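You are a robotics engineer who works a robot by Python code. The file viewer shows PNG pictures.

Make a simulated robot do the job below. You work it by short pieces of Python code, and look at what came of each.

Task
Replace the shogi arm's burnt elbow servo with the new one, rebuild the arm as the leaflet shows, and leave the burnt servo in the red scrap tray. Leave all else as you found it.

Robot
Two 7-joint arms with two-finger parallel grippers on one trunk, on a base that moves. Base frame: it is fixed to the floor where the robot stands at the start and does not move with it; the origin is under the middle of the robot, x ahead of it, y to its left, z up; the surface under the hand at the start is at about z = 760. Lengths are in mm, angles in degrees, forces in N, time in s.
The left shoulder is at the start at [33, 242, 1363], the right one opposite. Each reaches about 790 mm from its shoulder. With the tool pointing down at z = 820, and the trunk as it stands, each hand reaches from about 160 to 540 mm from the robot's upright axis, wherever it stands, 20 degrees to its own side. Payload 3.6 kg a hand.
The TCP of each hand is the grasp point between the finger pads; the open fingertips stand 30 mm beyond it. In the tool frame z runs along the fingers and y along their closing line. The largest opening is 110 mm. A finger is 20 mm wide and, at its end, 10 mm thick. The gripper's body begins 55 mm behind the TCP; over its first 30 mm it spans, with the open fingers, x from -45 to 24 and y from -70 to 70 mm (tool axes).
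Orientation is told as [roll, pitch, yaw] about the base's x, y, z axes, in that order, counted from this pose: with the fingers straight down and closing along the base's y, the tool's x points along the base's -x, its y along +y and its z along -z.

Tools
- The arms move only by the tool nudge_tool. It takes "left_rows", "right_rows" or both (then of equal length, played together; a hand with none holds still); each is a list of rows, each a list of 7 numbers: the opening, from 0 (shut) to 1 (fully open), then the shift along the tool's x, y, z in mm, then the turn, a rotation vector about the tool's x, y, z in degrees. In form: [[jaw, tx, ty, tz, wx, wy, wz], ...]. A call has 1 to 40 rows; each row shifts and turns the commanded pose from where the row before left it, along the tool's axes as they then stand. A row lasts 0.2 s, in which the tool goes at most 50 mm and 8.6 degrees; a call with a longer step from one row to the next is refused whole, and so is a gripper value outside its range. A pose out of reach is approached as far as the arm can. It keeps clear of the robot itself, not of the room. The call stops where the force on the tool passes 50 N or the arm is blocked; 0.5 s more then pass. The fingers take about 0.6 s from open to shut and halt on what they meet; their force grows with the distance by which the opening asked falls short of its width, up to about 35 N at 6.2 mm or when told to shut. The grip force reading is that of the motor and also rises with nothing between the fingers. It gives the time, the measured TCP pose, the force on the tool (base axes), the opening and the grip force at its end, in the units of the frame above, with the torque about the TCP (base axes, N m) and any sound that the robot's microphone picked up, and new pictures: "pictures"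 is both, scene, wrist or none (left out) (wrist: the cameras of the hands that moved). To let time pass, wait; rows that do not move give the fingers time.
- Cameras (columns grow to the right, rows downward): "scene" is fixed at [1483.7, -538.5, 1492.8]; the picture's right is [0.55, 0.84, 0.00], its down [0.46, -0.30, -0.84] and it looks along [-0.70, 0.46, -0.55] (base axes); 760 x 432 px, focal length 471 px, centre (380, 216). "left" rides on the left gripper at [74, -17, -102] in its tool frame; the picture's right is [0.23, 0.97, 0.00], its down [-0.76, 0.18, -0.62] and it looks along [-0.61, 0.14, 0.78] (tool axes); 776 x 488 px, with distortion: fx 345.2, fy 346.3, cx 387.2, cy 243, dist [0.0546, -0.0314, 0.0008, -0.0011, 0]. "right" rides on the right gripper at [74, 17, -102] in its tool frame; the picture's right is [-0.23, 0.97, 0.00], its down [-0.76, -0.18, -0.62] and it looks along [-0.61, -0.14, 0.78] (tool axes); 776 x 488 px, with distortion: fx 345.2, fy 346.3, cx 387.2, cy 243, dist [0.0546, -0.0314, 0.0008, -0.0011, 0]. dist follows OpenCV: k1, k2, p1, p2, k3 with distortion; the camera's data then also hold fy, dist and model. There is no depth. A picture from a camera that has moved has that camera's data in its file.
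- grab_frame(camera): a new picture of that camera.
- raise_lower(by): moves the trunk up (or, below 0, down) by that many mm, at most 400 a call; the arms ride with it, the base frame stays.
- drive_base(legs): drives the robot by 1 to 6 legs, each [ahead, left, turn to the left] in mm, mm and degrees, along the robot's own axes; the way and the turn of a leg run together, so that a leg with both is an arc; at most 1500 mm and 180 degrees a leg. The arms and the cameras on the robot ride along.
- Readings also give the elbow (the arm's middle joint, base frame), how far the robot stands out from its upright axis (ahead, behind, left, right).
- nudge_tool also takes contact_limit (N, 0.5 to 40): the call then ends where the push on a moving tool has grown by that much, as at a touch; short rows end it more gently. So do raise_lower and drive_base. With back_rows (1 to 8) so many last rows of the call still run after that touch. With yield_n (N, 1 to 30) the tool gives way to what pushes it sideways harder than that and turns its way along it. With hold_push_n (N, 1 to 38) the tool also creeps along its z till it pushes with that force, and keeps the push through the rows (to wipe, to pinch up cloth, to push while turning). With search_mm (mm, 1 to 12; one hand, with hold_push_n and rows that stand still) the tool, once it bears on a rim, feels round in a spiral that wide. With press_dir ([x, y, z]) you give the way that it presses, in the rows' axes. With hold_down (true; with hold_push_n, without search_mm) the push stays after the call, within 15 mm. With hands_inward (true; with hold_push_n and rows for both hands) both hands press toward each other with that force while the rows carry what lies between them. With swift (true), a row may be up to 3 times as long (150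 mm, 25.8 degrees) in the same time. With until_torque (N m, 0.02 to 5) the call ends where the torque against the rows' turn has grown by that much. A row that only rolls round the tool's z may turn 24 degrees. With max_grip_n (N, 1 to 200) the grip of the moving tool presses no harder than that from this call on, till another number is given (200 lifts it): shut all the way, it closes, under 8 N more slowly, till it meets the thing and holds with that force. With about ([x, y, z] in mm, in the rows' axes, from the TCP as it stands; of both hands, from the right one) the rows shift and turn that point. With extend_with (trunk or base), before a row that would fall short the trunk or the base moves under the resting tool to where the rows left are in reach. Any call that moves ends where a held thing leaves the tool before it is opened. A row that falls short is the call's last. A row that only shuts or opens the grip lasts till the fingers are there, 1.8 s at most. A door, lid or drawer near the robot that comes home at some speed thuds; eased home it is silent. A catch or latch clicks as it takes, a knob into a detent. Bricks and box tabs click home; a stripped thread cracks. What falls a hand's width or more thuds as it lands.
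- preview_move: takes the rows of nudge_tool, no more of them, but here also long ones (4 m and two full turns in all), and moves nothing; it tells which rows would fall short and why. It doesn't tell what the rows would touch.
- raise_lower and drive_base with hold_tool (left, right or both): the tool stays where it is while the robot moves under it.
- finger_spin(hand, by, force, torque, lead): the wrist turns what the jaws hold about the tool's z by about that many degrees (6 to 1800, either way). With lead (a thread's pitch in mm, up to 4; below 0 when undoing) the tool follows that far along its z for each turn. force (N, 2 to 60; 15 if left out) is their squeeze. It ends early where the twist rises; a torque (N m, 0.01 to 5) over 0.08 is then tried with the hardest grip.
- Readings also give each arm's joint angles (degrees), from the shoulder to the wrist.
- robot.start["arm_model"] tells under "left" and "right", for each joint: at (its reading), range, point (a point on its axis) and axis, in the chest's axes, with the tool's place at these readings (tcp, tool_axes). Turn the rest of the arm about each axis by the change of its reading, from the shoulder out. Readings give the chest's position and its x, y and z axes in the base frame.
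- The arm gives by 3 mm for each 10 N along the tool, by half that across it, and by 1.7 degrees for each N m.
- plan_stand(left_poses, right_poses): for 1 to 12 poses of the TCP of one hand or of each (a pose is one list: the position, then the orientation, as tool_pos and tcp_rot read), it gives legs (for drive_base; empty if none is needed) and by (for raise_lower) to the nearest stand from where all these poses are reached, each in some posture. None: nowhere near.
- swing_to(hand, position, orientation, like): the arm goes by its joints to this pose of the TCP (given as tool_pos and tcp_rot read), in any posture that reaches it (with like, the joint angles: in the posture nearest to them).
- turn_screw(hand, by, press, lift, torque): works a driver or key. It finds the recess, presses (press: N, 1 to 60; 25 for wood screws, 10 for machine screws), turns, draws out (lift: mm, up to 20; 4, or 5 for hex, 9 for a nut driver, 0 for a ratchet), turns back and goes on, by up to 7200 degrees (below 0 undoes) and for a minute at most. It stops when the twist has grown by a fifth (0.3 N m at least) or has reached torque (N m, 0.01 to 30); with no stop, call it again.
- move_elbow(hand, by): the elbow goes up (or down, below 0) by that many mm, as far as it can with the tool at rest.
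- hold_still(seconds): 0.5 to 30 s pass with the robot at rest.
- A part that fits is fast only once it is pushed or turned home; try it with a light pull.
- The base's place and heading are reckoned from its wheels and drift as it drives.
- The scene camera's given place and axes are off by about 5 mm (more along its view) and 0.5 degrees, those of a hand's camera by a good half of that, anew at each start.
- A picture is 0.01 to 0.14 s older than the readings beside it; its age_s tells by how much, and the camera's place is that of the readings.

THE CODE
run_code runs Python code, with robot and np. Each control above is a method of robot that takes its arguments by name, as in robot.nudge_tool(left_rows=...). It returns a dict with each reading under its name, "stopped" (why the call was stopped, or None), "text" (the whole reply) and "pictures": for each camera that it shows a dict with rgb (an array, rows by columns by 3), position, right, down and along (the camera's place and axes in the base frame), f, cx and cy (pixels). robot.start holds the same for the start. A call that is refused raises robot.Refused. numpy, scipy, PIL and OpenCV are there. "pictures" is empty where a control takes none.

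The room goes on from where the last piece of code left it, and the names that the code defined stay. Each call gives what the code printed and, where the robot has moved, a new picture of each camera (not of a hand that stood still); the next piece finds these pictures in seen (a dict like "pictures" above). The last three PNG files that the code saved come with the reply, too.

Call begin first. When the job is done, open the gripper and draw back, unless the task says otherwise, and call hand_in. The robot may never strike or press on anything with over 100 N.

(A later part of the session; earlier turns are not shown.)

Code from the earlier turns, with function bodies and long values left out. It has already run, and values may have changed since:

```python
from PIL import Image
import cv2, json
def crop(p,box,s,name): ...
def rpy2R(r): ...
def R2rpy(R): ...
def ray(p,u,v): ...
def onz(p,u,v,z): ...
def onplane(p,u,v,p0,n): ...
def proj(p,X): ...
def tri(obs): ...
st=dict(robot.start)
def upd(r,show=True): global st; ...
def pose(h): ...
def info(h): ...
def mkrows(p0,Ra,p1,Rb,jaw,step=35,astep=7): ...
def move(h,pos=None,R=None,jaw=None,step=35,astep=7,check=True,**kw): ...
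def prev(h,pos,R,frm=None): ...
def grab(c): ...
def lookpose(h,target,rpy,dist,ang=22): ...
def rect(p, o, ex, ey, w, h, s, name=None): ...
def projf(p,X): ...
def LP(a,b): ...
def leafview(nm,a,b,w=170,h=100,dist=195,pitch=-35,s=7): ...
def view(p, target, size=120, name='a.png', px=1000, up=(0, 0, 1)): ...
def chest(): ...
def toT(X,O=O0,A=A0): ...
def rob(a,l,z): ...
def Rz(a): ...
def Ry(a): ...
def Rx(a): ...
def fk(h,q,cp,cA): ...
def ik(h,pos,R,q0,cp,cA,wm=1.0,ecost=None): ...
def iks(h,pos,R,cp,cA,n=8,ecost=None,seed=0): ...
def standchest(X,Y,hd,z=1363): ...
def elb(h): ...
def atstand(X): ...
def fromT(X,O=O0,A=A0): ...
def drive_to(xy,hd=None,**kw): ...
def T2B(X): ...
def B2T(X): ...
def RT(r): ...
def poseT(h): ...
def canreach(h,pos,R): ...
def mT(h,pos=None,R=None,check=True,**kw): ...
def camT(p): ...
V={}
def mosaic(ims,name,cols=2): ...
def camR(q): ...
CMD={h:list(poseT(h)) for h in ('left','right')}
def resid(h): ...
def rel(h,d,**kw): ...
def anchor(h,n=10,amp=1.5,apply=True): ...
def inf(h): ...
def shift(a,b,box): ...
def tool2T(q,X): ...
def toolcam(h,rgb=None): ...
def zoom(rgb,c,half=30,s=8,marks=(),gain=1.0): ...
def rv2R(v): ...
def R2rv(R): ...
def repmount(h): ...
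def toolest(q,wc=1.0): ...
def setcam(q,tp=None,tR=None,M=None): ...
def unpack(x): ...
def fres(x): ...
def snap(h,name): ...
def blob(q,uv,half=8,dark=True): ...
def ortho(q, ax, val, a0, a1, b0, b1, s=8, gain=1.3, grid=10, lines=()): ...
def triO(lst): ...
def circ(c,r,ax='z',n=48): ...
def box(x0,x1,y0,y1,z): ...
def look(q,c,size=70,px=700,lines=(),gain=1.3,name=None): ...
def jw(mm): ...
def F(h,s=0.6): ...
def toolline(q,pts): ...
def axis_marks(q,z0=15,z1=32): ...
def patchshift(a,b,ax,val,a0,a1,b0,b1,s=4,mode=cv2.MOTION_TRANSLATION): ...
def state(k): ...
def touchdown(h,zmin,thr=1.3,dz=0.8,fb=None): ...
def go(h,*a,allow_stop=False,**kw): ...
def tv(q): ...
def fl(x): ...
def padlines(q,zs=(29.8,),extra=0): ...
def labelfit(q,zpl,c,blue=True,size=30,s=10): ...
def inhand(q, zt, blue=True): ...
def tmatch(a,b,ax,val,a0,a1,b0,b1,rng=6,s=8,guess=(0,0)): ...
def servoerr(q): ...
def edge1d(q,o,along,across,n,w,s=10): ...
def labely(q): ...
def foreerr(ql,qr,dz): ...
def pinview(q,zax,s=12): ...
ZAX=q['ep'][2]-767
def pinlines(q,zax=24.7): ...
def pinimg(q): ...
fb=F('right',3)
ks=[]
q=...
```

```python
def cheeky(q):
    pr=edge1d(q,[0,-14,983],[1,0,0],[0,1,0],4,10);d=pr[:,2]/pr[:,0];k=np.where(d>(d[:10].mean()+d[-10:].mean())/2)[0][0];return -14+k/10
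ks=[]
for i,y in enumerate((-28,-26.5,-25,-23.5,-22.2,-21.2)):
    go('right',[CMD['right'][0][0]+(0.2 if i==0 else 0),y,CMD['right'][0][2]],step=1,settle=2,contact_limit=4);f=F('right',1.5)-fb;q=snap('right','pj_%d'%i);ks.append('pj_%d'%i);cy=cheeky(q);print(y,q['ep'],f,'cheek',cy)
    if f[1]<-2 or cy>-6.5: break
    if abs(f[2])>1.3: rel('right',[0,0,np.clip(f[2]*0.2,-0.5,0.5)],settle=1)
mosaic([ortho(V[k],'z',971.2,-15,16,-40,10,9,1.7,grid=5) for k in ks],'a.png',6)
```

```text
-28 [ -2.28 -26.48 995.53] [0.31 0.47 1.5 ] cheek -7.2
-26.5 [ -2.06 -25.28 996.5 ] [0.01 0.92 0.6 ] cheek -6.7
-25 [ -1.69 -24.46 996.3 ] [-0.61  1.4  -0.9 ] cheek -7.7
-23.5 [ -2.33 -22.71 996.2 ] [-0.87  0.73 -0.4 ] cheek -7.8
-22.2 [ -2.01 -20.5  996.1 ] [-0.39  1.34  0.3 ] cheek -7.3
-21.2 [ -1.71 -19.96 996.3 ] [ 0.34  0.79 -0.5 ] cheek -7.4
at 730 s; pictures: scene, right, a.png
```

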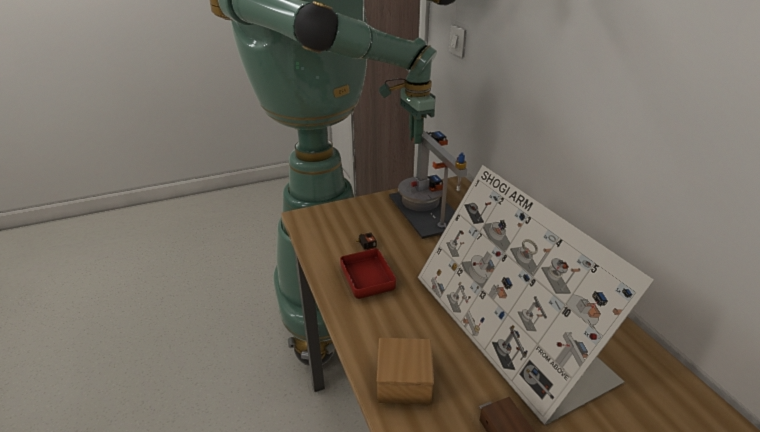

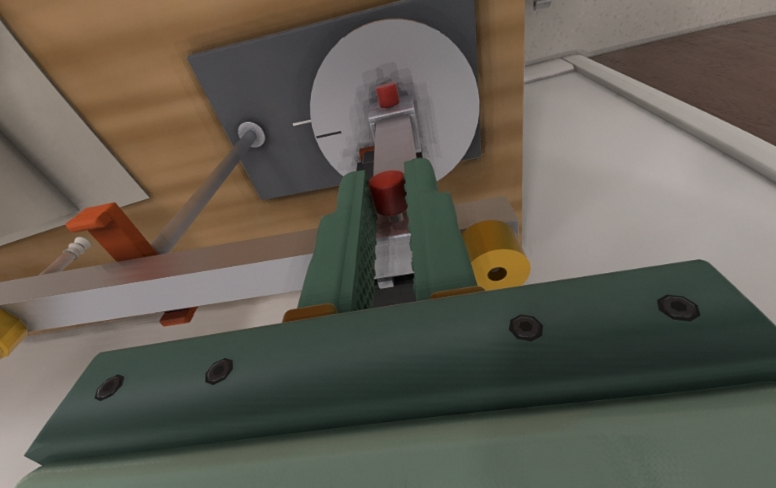

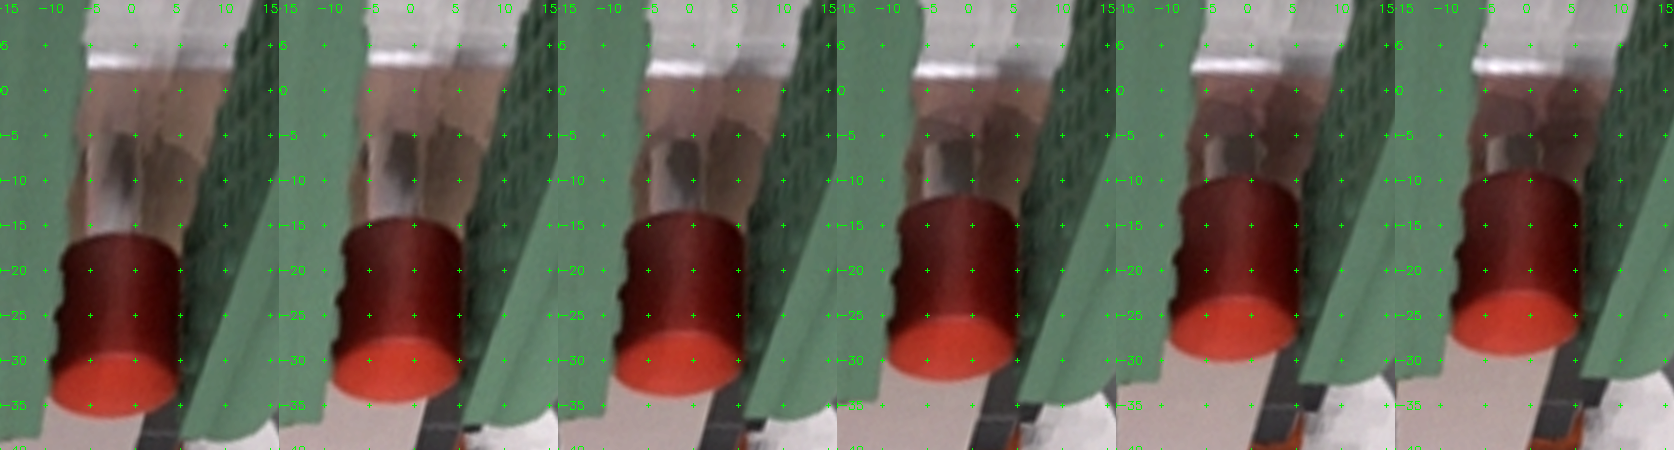

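```python
go('right',jaw=jw(24),settle=5);q=snap('right','pk0');print(cheeky(q))
go('right',[-2.0,-44,992],step=5,settle=1,contact_limit=4);q=snap('right','pk1');print(cheeky(q))
go('right',jaw=0,settle=8);inf('right');fb=F('right',3)
ks=[]
for i,y in enumerate((-38,-36.5,-35.5,-34.5,-33.5,-32.5,-31.5,-30.5,-29.7)):
    go('right',[-2.0,y,992],step=1.5,settle=2,contact_limit=4);f=F('right',1.5)-fb;q=snap('right','pl_%d'%i);ks.append('pl_%d'%i)
    d,c=tmatch(V['pk1'],q,'z',983,9,14,-12,-4,rng=4)
    print(y,q['ep'],f,'cheek',d,c,'disc',patchshift(V['pk1'],q,'z',818,-70,70,-75,-30)[0]-patchshift(V['pk1'],q,'z',770,120,155,-15,20)[0])
    if f[1]<-1.6: break
go('right',[-2.0,-42,992],step=2,settle=2);go('right',[-2,-42,1020],jaw=jw(60),step=10);go('right',[-2.2,-24,1025],jaw=jw(60),step=10,settle=3);q=snap('right','pin_home')
mosaic([ortho(V['pin_a'],'z',971,-35,30,-45,20,11),ortho(q,'z',971,-35,30,-45,20,11)],'a.png')
```

```text
-7.9
-8.0
right cmd [ -2. -44. 992.] [ 0.  0. 90.] res [1.5 1.6 0.4 0.  0.2 0. ] F [-0.3 -0.3 -0.3] Tq [ -6.  29. -10.] gap 0.2 grip 27.2 el [  71. -304. 1289.] q [  89   11 -111   94  108  -81   45]
-38 [ -1.31 -36.62 992.3 ] [ 1.39  0.21 -0.3 ] cheek [-1.62 -3.12] 0.51 disc [-0.09  0.18]
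-36.5 [ -1.68 -35.86 992.23] [-0.49 -0.1  -0.2 ] cheek [-1.62 -1.  ] 0.49 disc [-0.29  0.16]
-35.5 [ -2.11 -34.49 992.57] [-0.56 -0.73 -0.5 ] cheek [-1.5   1.88] 0.49 disc [-0.17  0.3 ]
-34.5 [ -1.83 -32.91 991.73] [-0.52 -0.93  0.5 ] cheek [-2.5  -0.75] 0.51 disc [-0.08  0.38]
-33.5 [ -1.47 -32.7  992.3 ] [-0.12 -1.35 -0.5 ] cheek [-2.25 -1.12] 0.47 disc [-0.29  0.15]
-32.5 [ -1.79 -31.03 991.93] [-0.49 -0.1   0.9 ] cheek [-2.5  1. ] 0.51 disc [-0.3   0.38]
-31.5 [ -1.11 -30.21 991.67] [-0.22 -0.86 -0.5 ] cheek [-1.38  3.25] 0.5 disc [-0.05  0.54]
-30.5 [ -1.54 -29.97 992.03] [-0.47 -3.48 -0.3 ] cheek [-2.38  1.75] 0.49 disc [-0.39  0.32]
at 762 s; pictures: scene, right, a.png
```

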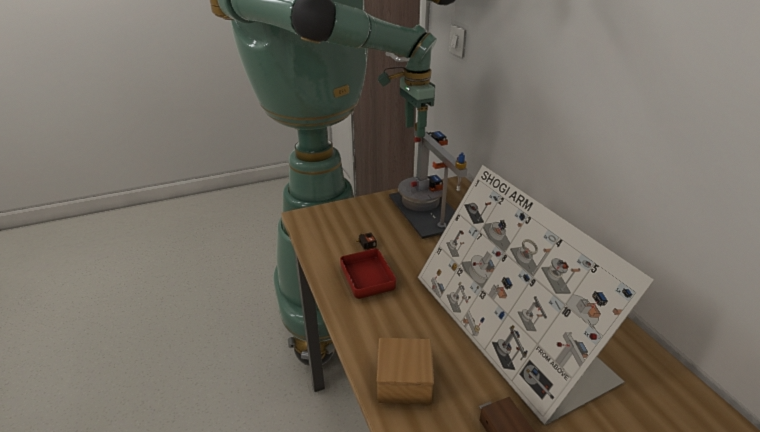

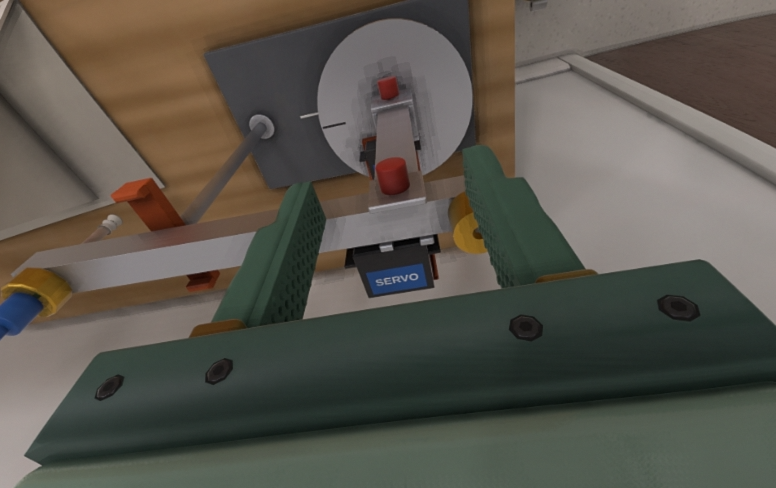

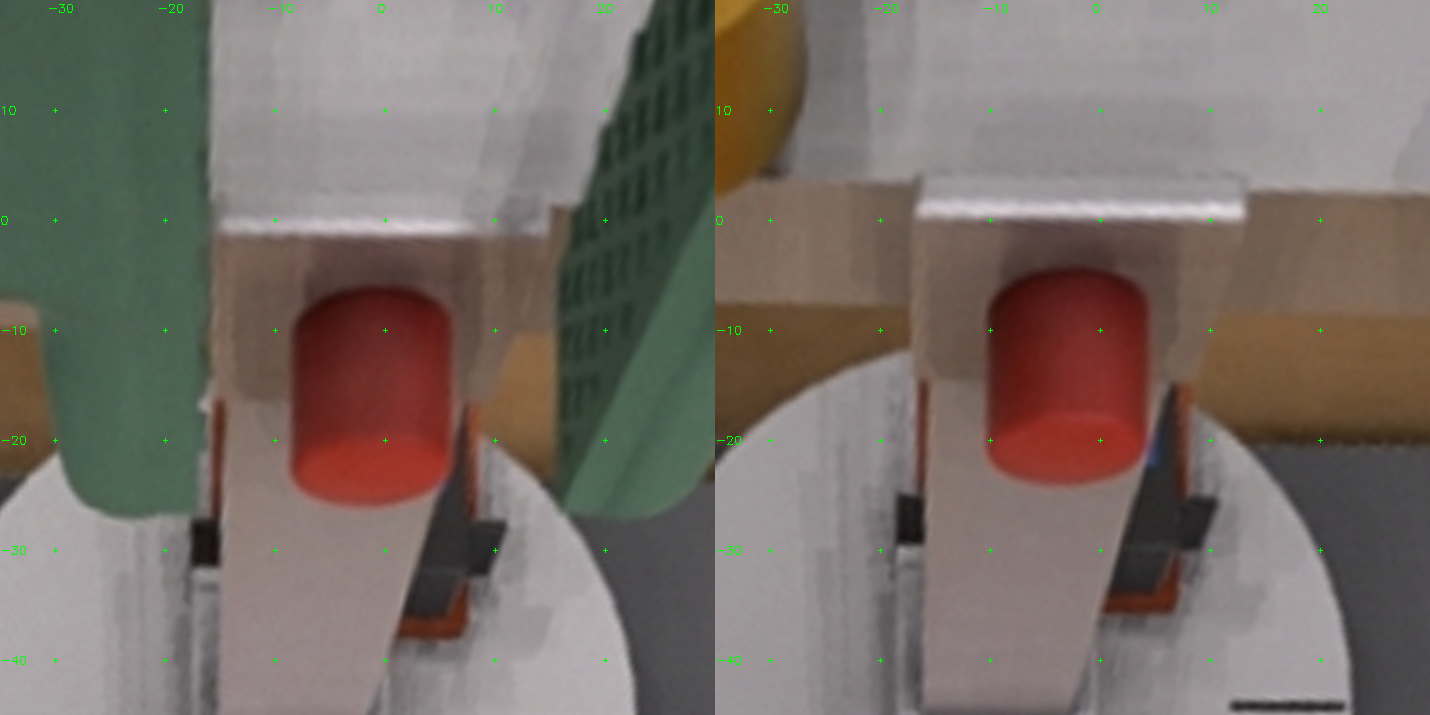

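```python
go('right',[-2,-24,1075],jaw=1,step=15)
for nm,X,rp in (('e2',[0,10,1075],[0,0,90]),('e0',[0,5,1075],[0,0,0]),('p2',[185,0,1095],[0,-5,0]),('p1',[195,0,1095],[0,0,45]),('p0',[190,-70,1075],[0,-30,70]),('e3',[0,-60,1040],[0,-40,90])):
    if nm=='e3': go('right',[60,-100,1080],[0,-35,85])
    go('right',X,rp,settle=3);snap('right',nm+'f')
inf('right')
mosaic([ortho(V[k],'z',981,-60,60,-45,65,6) for k in ('e2','e2f','e0','e0f')],'a.png')
mosaic([ortho(V[k],'z',981,120,240,-40,45,6) for k in ('p1','p1f')]+[ortho(V[k],'y',3,120,240,915,1030,6) for k in ('p0','p0f')],'b.png')
mosaic([ortho(V[k],'y',-6,-60,220,915,1030,5) for k in ('e3','e3f')],'c.png',1)
```

```text
right cmd [   0.  -60. 1040.] [ -0. -40.  90.] res [-1.7  2.  -1.8  0.1 -0.3 -0.2] F [-0.8 -0.8  0.6] Tq [  1.  41. -10.] gap 110.0 grip 0.0 el [  82. -452. 1244.] q [  77   38 -100  121   61  -51   47]
at 778 s; pictures: scene, right, a.png, b.png, c.png
```

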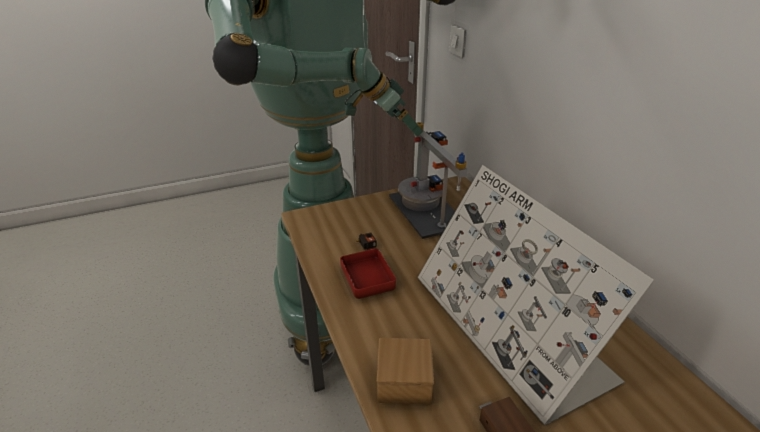

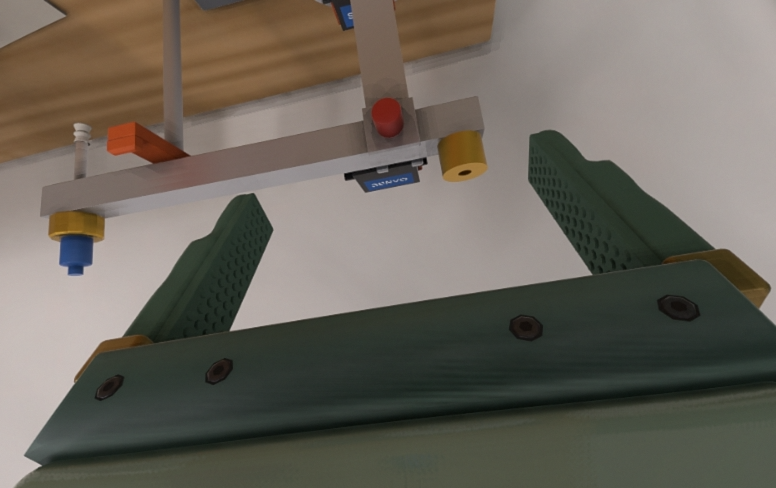

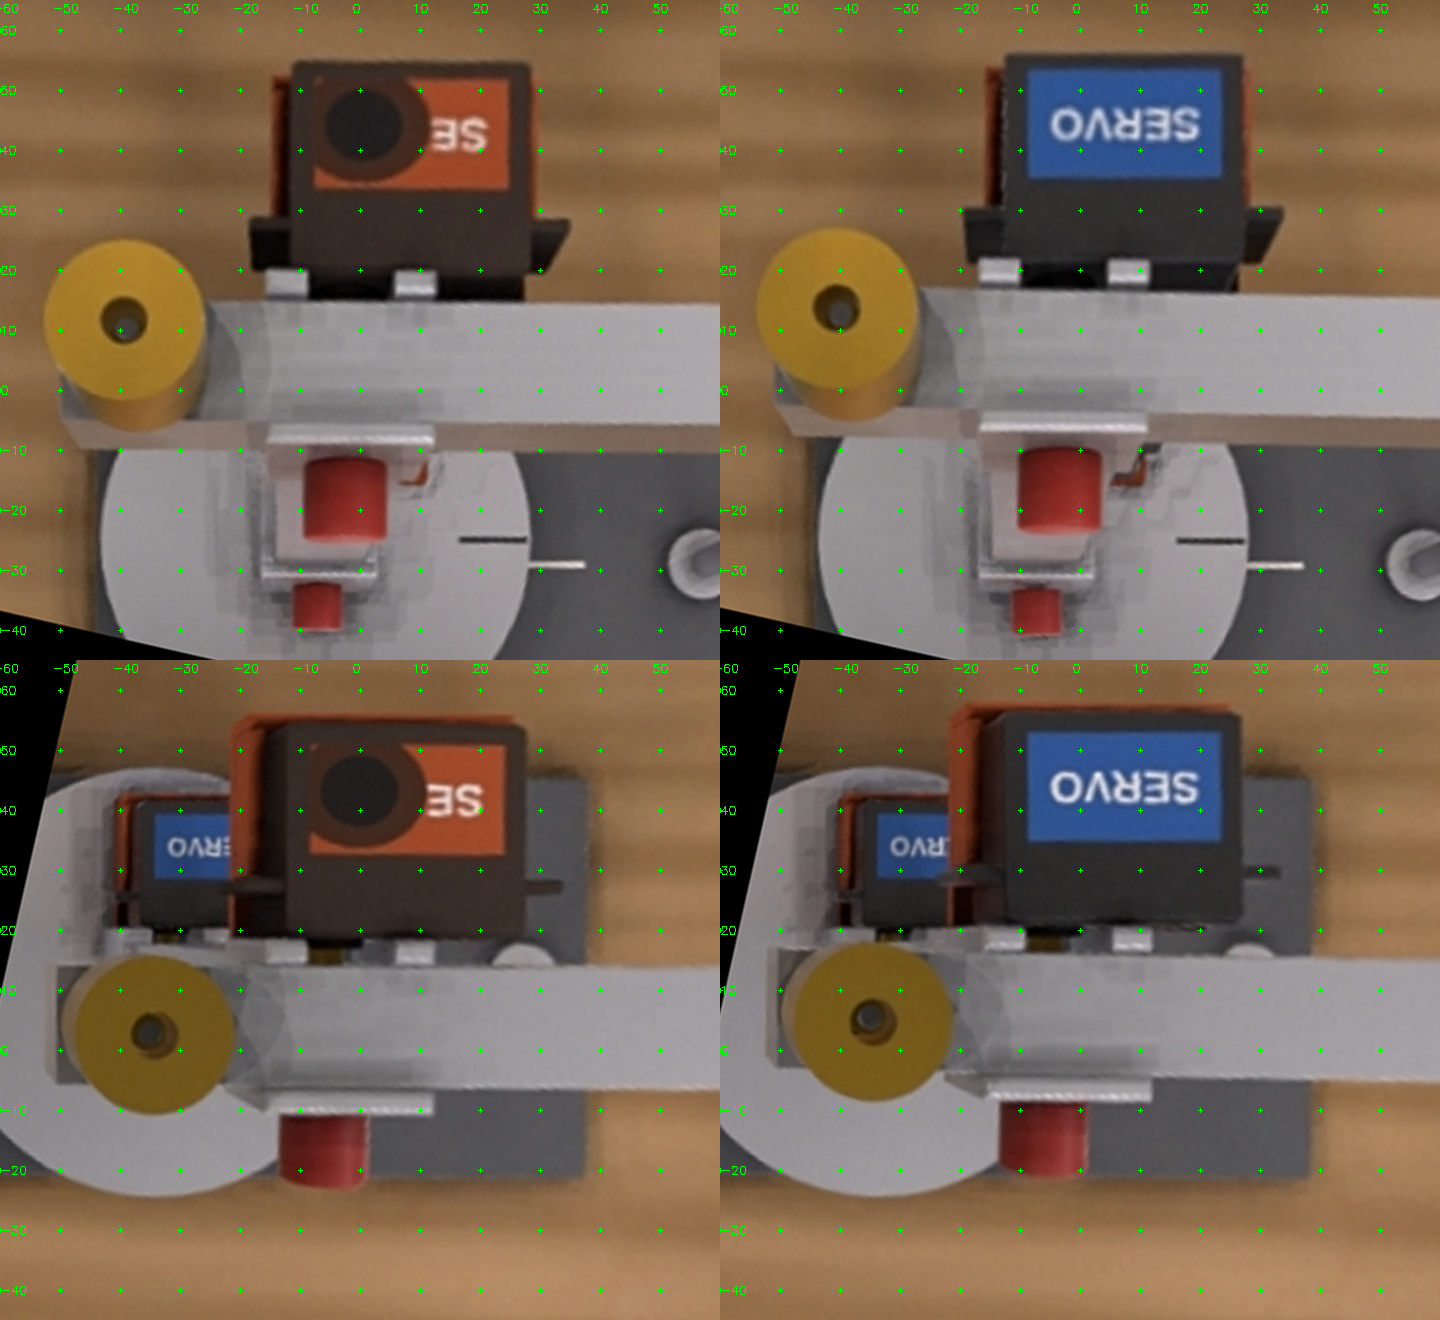

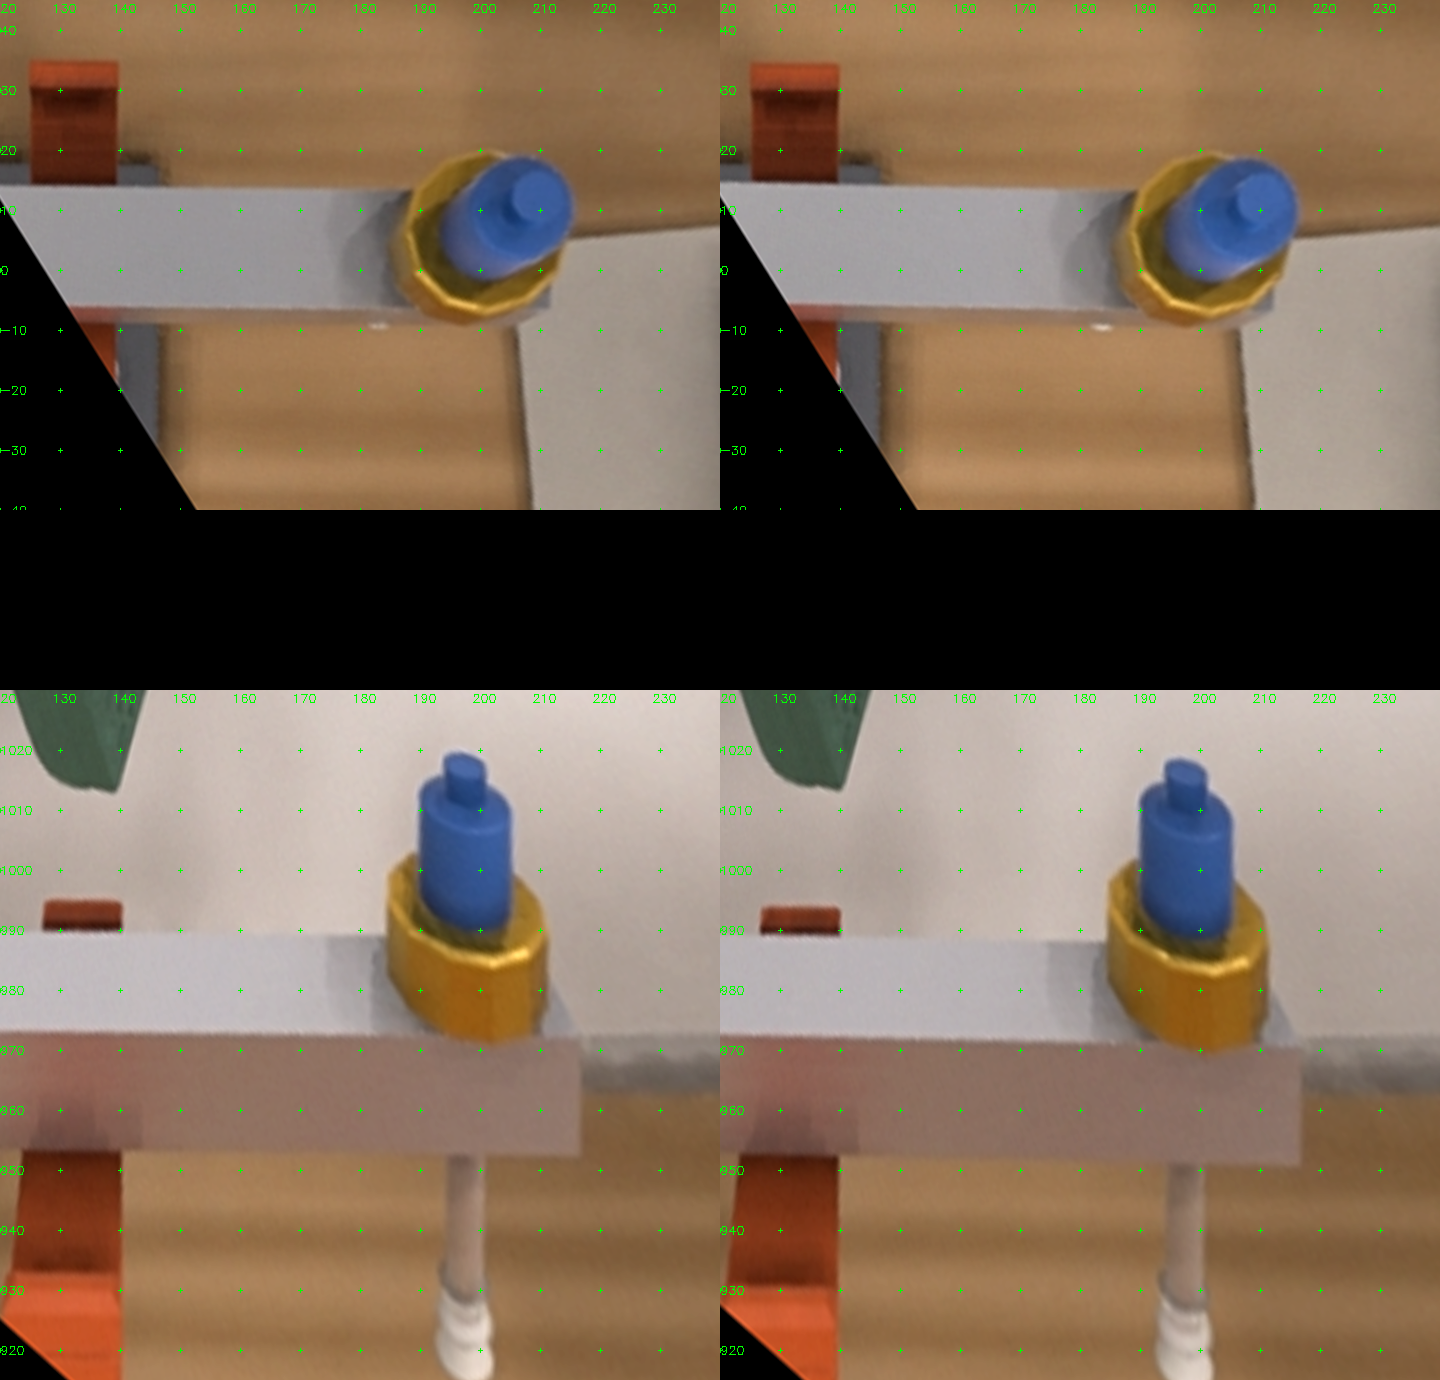

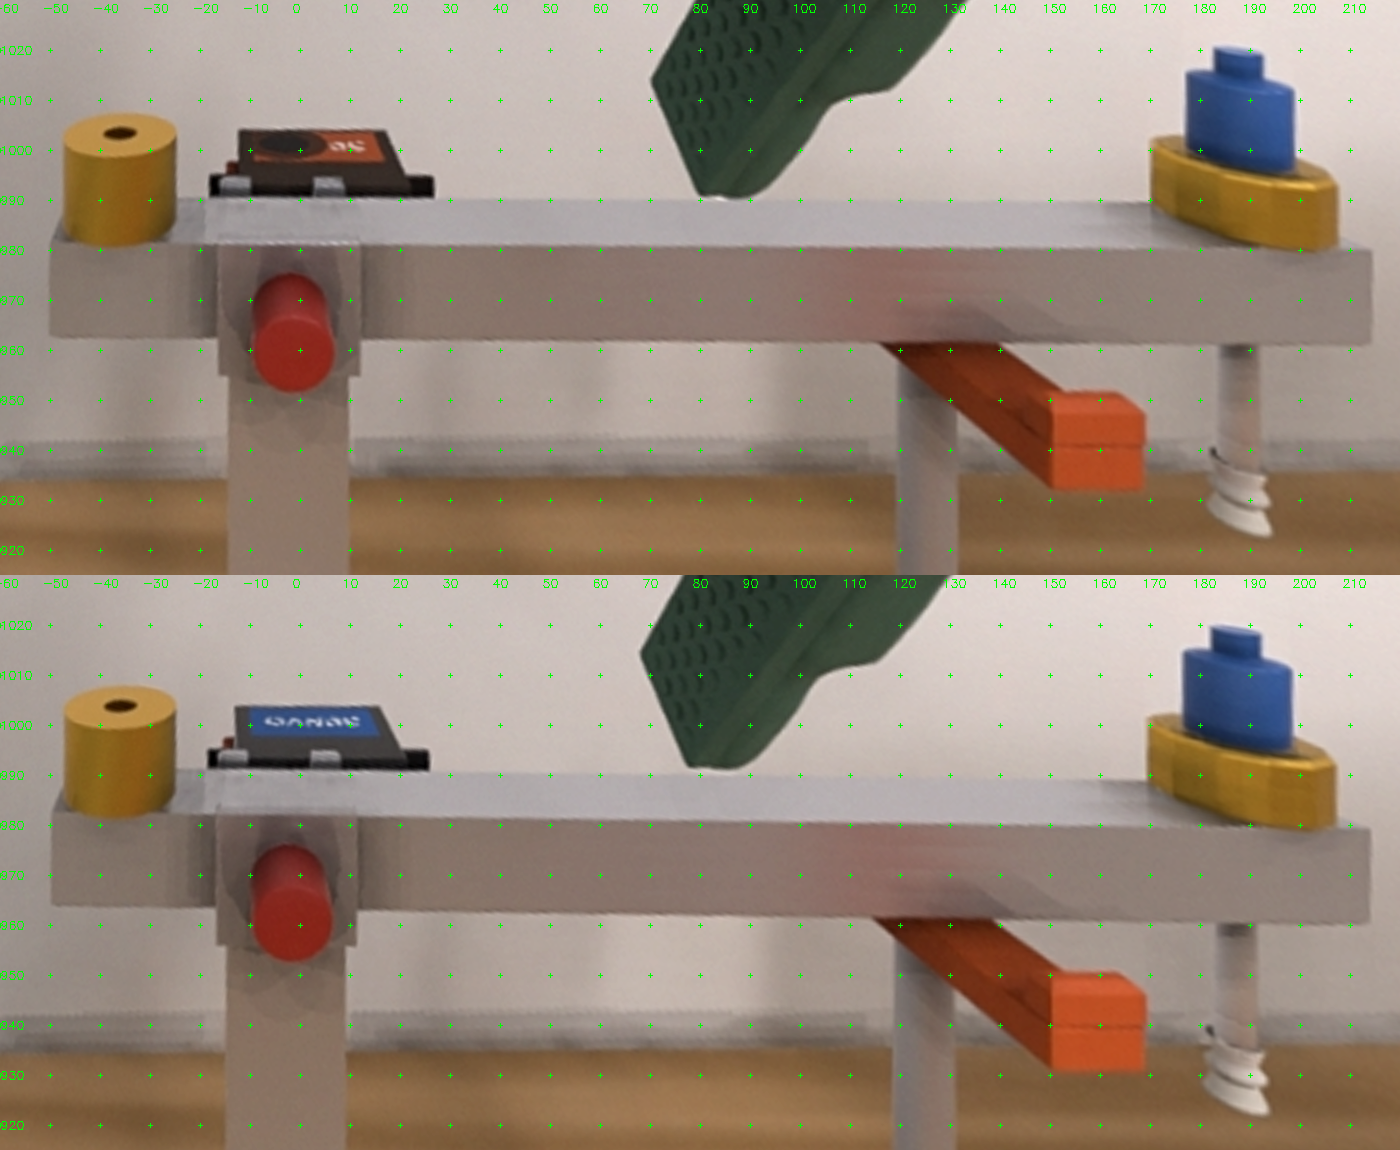

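```python
go('right',[-2.2,-60,1040],[0,0,90]);go('right',[-2.2,-42.5,997.2],jaw=1,step=12,settle=3,contact_limit=4);q=snap('right','low0')
mosaic([ortho(V[k],'z',840,-25,20,-40,10,8,1.4,grid=5) for k in ('pin_b','pin_far','s_grip','cradle0','n1','pin_home','e2f','low0')],'a.png',4)
```

```text
at 782 s; pictures: scene, right, a.png
```

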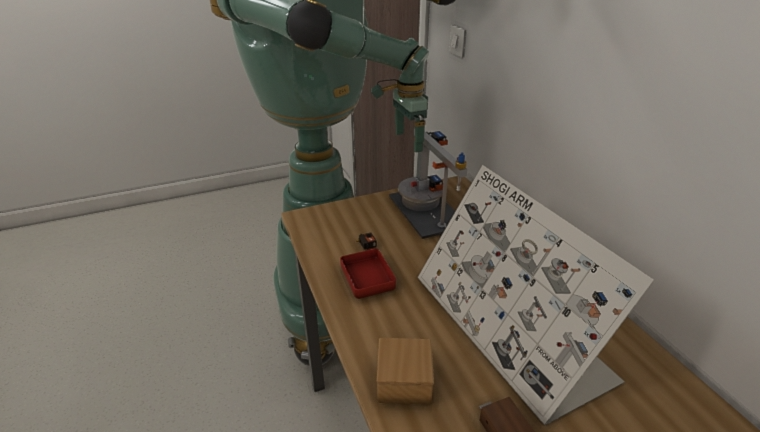

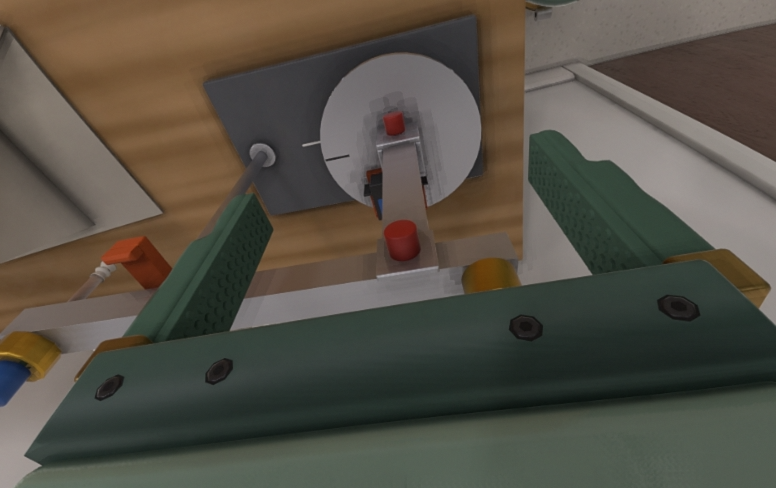

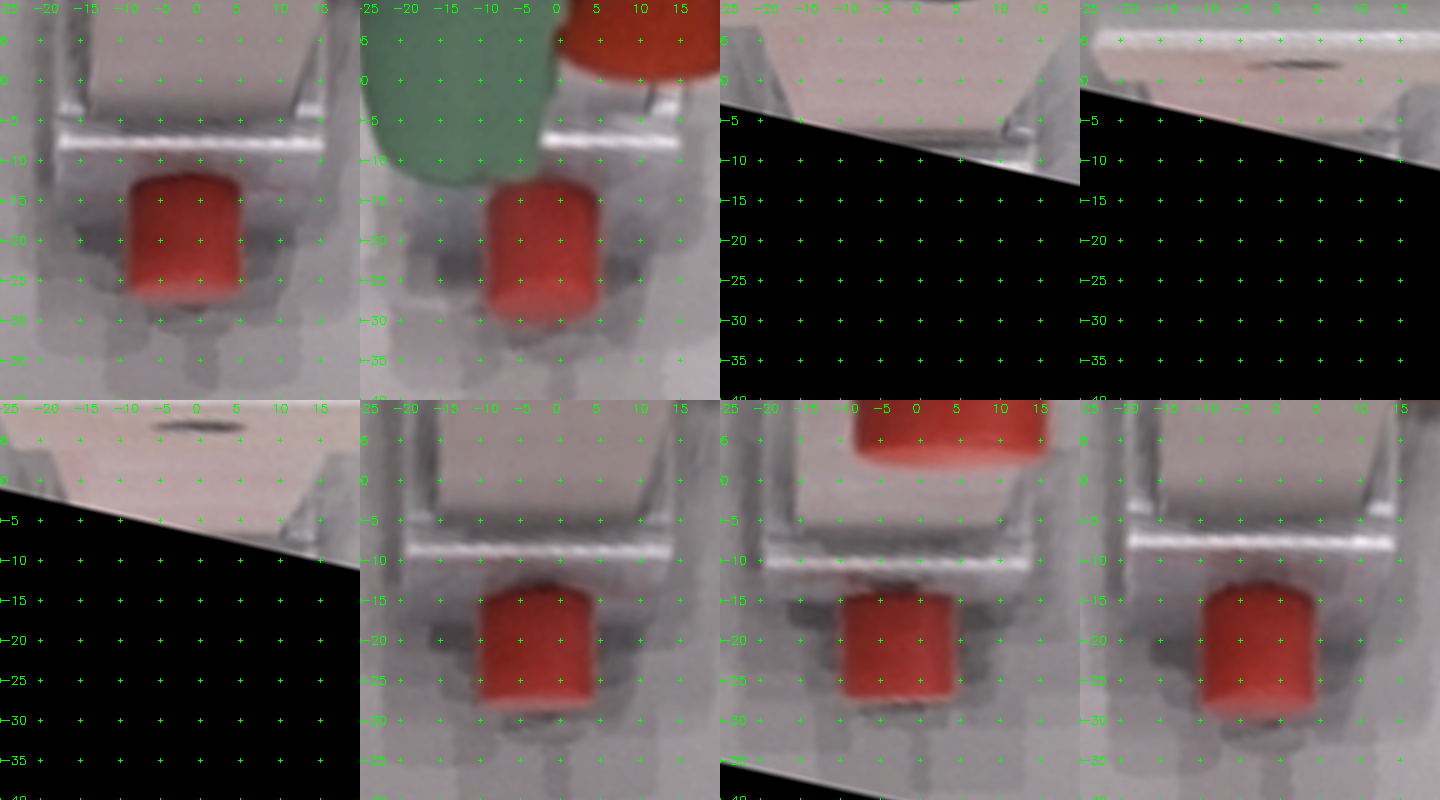

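```python
for a,b in (('e2','e2f'),('e2b','e2f'),('pin_a','pin_home'),('pin_r5','low0')):
    s1=tmatch(V[a],V[b],'z',840,-12,8,-32,-20,rng=3,s=10);s2=tmatch(V[a],V[b],'z',852,-22,-10,-16,-6,rng=3,s=10);s3=tmatch(V[a],V[b],'z',818,35,70,-8,14,rng=3,s=10)
    print(a,b,'pin',s1,'socket',s2,'mark',s3)
mosaic([ortho(V[k],'z',840,-25,20,-40,5,10,1.4,grid=5) for k in ('e2','e2b','e2f','pin_a','pin_c','pin_home')],'a.png',3)
```

```text
e2 e2f pin (array([-0.7, -1.6]), 0.98) socket (array([-1.3, -0.5]), 0.97) mark (array([-1.3, -0.6]), 0.99)
e2b e2f pin (array([-0.5, -2.1]), 0.98) socket (array([-1. , -1.2]), 0.96) mark (array([-0.7, -1.1]), 0.99)
pin_a pin_home pin (array([-0.9, -1.6]), 0.98) socket (array([-1.3, -0.7]), 0.98) mark (array([-1.2, -0.5]), 0.99)
pin_r5 low0 pin (array([-0.9, -1.4]), 0.98) socket (array([-1.1, -0.5]), 0.97) mark (array([-0.9, -0.6]), 1.0)
at 782 s; pictures: a.png
```

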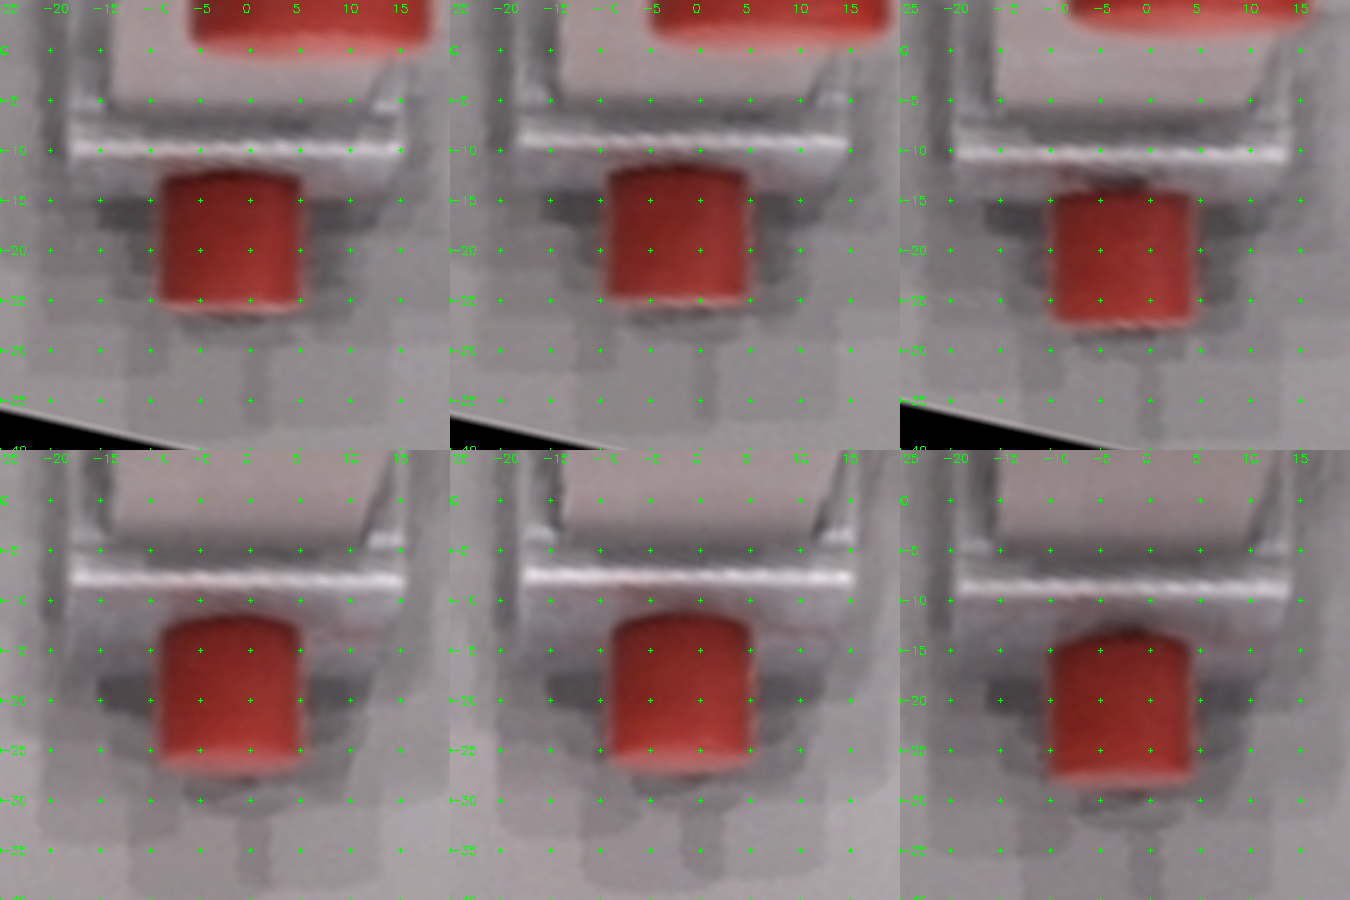

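```python
go('right',[0,-60,1050],step=20);go('right',[62,5,1060],[0,0,-0.9],jaw=jw(34));inf('right')
go('right',[62,5,1025],step=12,settle=3,contact_limit=4)
go('right',[62,5,996],step=6,settle=3,contact_limit=4);q=snap('right','c0');inf('right');print(q['ep'],R2rpy(q['eR']))
Image.fromarray(ortho(q,'z',981,-10,130,-30,45,9,1.3,grid=5)).save('a.png')
```

```text
right cmd [  62.    5. 1060.] [ 0.   0.  -0.9] res [ 1.3  1.4 -0.2  0.3 -0.2 -0.3] F [ 0.4 -1.  -0.6] Tq [25. 26. 10.] gap 49.6 grip 0.0 el [  49. -262. 1365.] q [ 105    2 -121   76  132  -76  116]
right cmd [ 62.   5. 996.] [ 0.   0.  -0.9] res [ 0.8  1.7 -0.1  0.1 -0.2  0. ] F [-0.3 -0.3  0.6] Tq [  0.   0. -10.] gap 35.2 grip 0.0 el [  49. -252. 1321.] q [  97    0 -123   72  125  -71  114]
[ 62.95   6.6  996.17] [ 0.04 -0.07 -0.88]
at 792 s; pictures: scene, right, a.png
```

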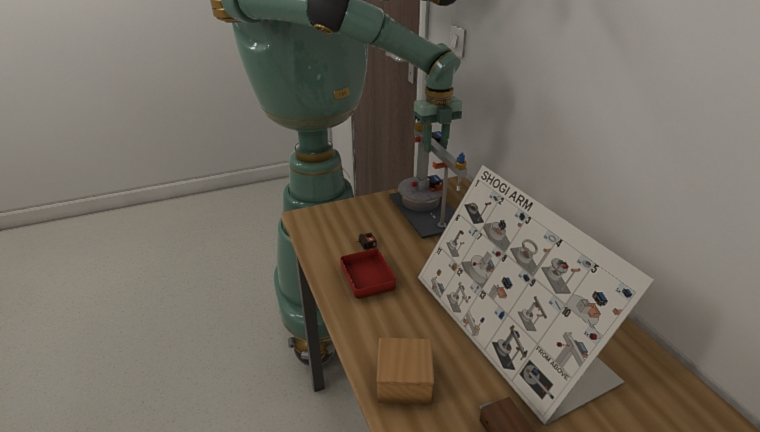

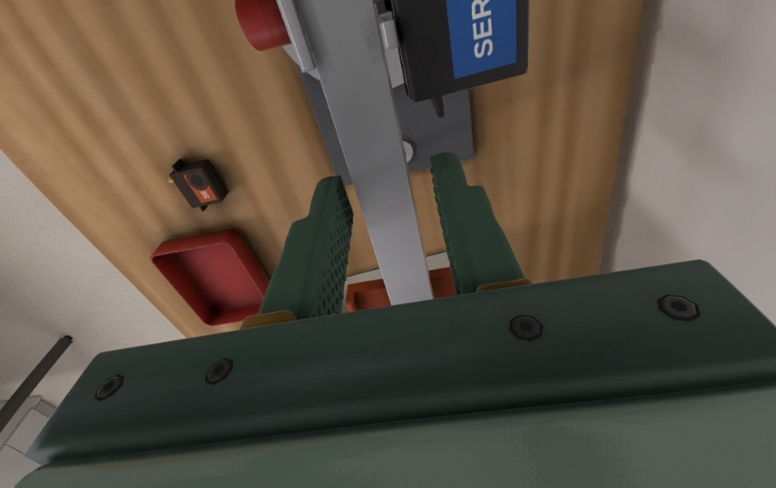

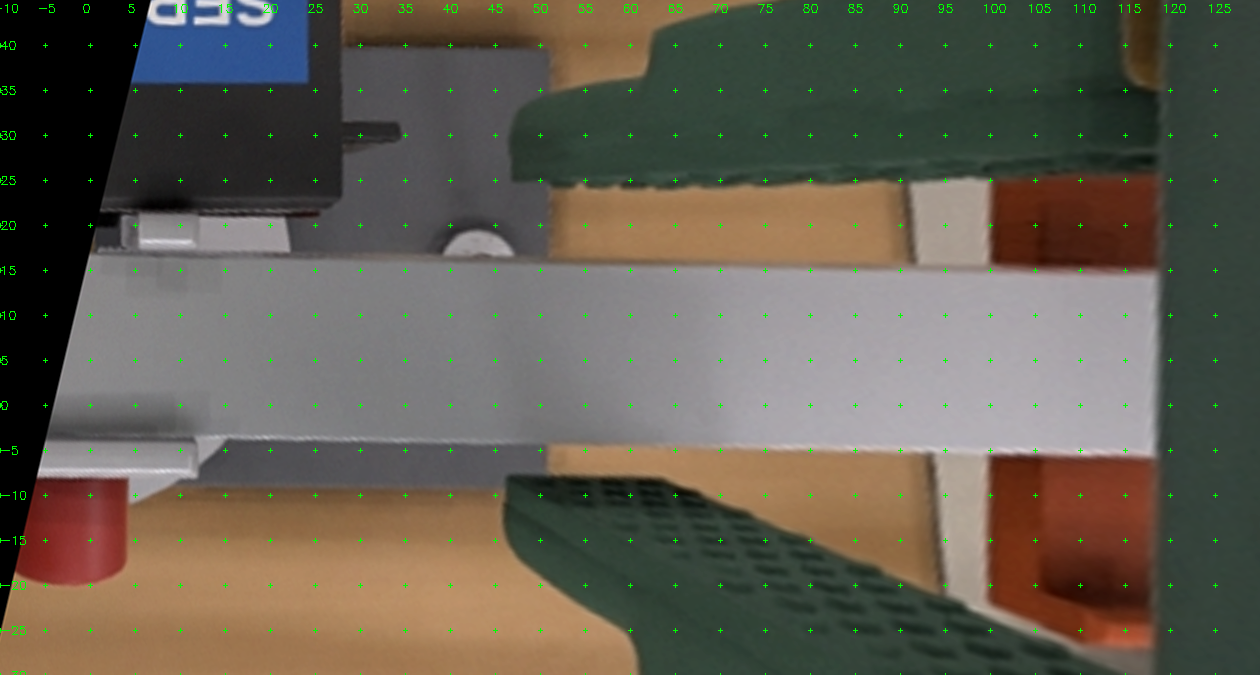

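```python
print(labely(q),labely(V['e2']),labely(V['e0']),labely(V['e2f']),labely(V['e0f']))
rel('right',[0,-1.1,0],settle=2);fb=F('right',2)
go('right',jaw=0,settle=7,max_grip_n=14);q=snap('right','c1');print(F('right',1.5)-fb,labely(q),q['ep'],st['right_finger_gap'])
go('right',CMD['right'][0]+[0,-1.3,0.4],[0,0,-0.3],step=0.5,settle=3,contact_limit=5);q=snap('right','c2');print(F('right',1.5)-fb,labely(q),q['ep'])
for i in range(3):
    d=33.4-np.mean([labely(snap('right','c2'))])
    if abs(d)<0.5: break
    rel('right',[0,np.clip(d*0.8,-0.8,0.8),0],settle=3,contact_limit=5);print(F('right',1.5)-fb,labely(snap('right','c2')))
go('right',jaw=jw(34),settle=6);q=snap('right','c3');print(labely(q))
rel('right',[0,0,35],step=7,contact_limit=4);go('right',[40,5,1075],jaw=1);go('right',[0,5,1075],[0,0,0],settle=3);snap('right','e0g')
go('right',[0,10,1075],[0,0,90],settle=3);snap('right','e2g');print(labely(V['e0g']),labely(V['e2g']))
mosaic([ortho(V[k],'z',981,-60,60,-45,65,6) for k in ('e2','e2g','e0','e0g')],'a.png')
go('right',[-2,-120,1000],[0,-30,90]);go('right',[-2,-110,900],[0,-40,90],step=20,settle=3);q=snap('right','lowside');inf('right')
Image.fromarray(ortho(q,'y',-27,-40,40,800,870,11,1.4,grid=5)).save('b.png');print(q['position'])
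```

```text
35.85 33.55 32.55 35.45 34.95
[-0.17 -0.14  1.2 ] 35.95 [ 61.86   5.93 996.27] 19.9
[0.67 0.66 0.5 ] 34.45 [ 62.24   4.76 996.6 ]
[0.76 0.26 0.3 ] 33.35
33.05
32.35 32.95
right cmd [  -2. -110.  900.] [ -0. -40.  90.] res [ 1.4  4.6 -1.4  0.1  0.   0.2] F [0.5 0.  0.4] Tq [ -1. -41. -40.] gap 109.8 grip 0.1 el [  45. -488. 1170.] q [  56   42 -100  108   41  -35   36]
[ -14.82 -223.21  929.57]
at 817 s; pictures: scene, right, a.png, b.png
```

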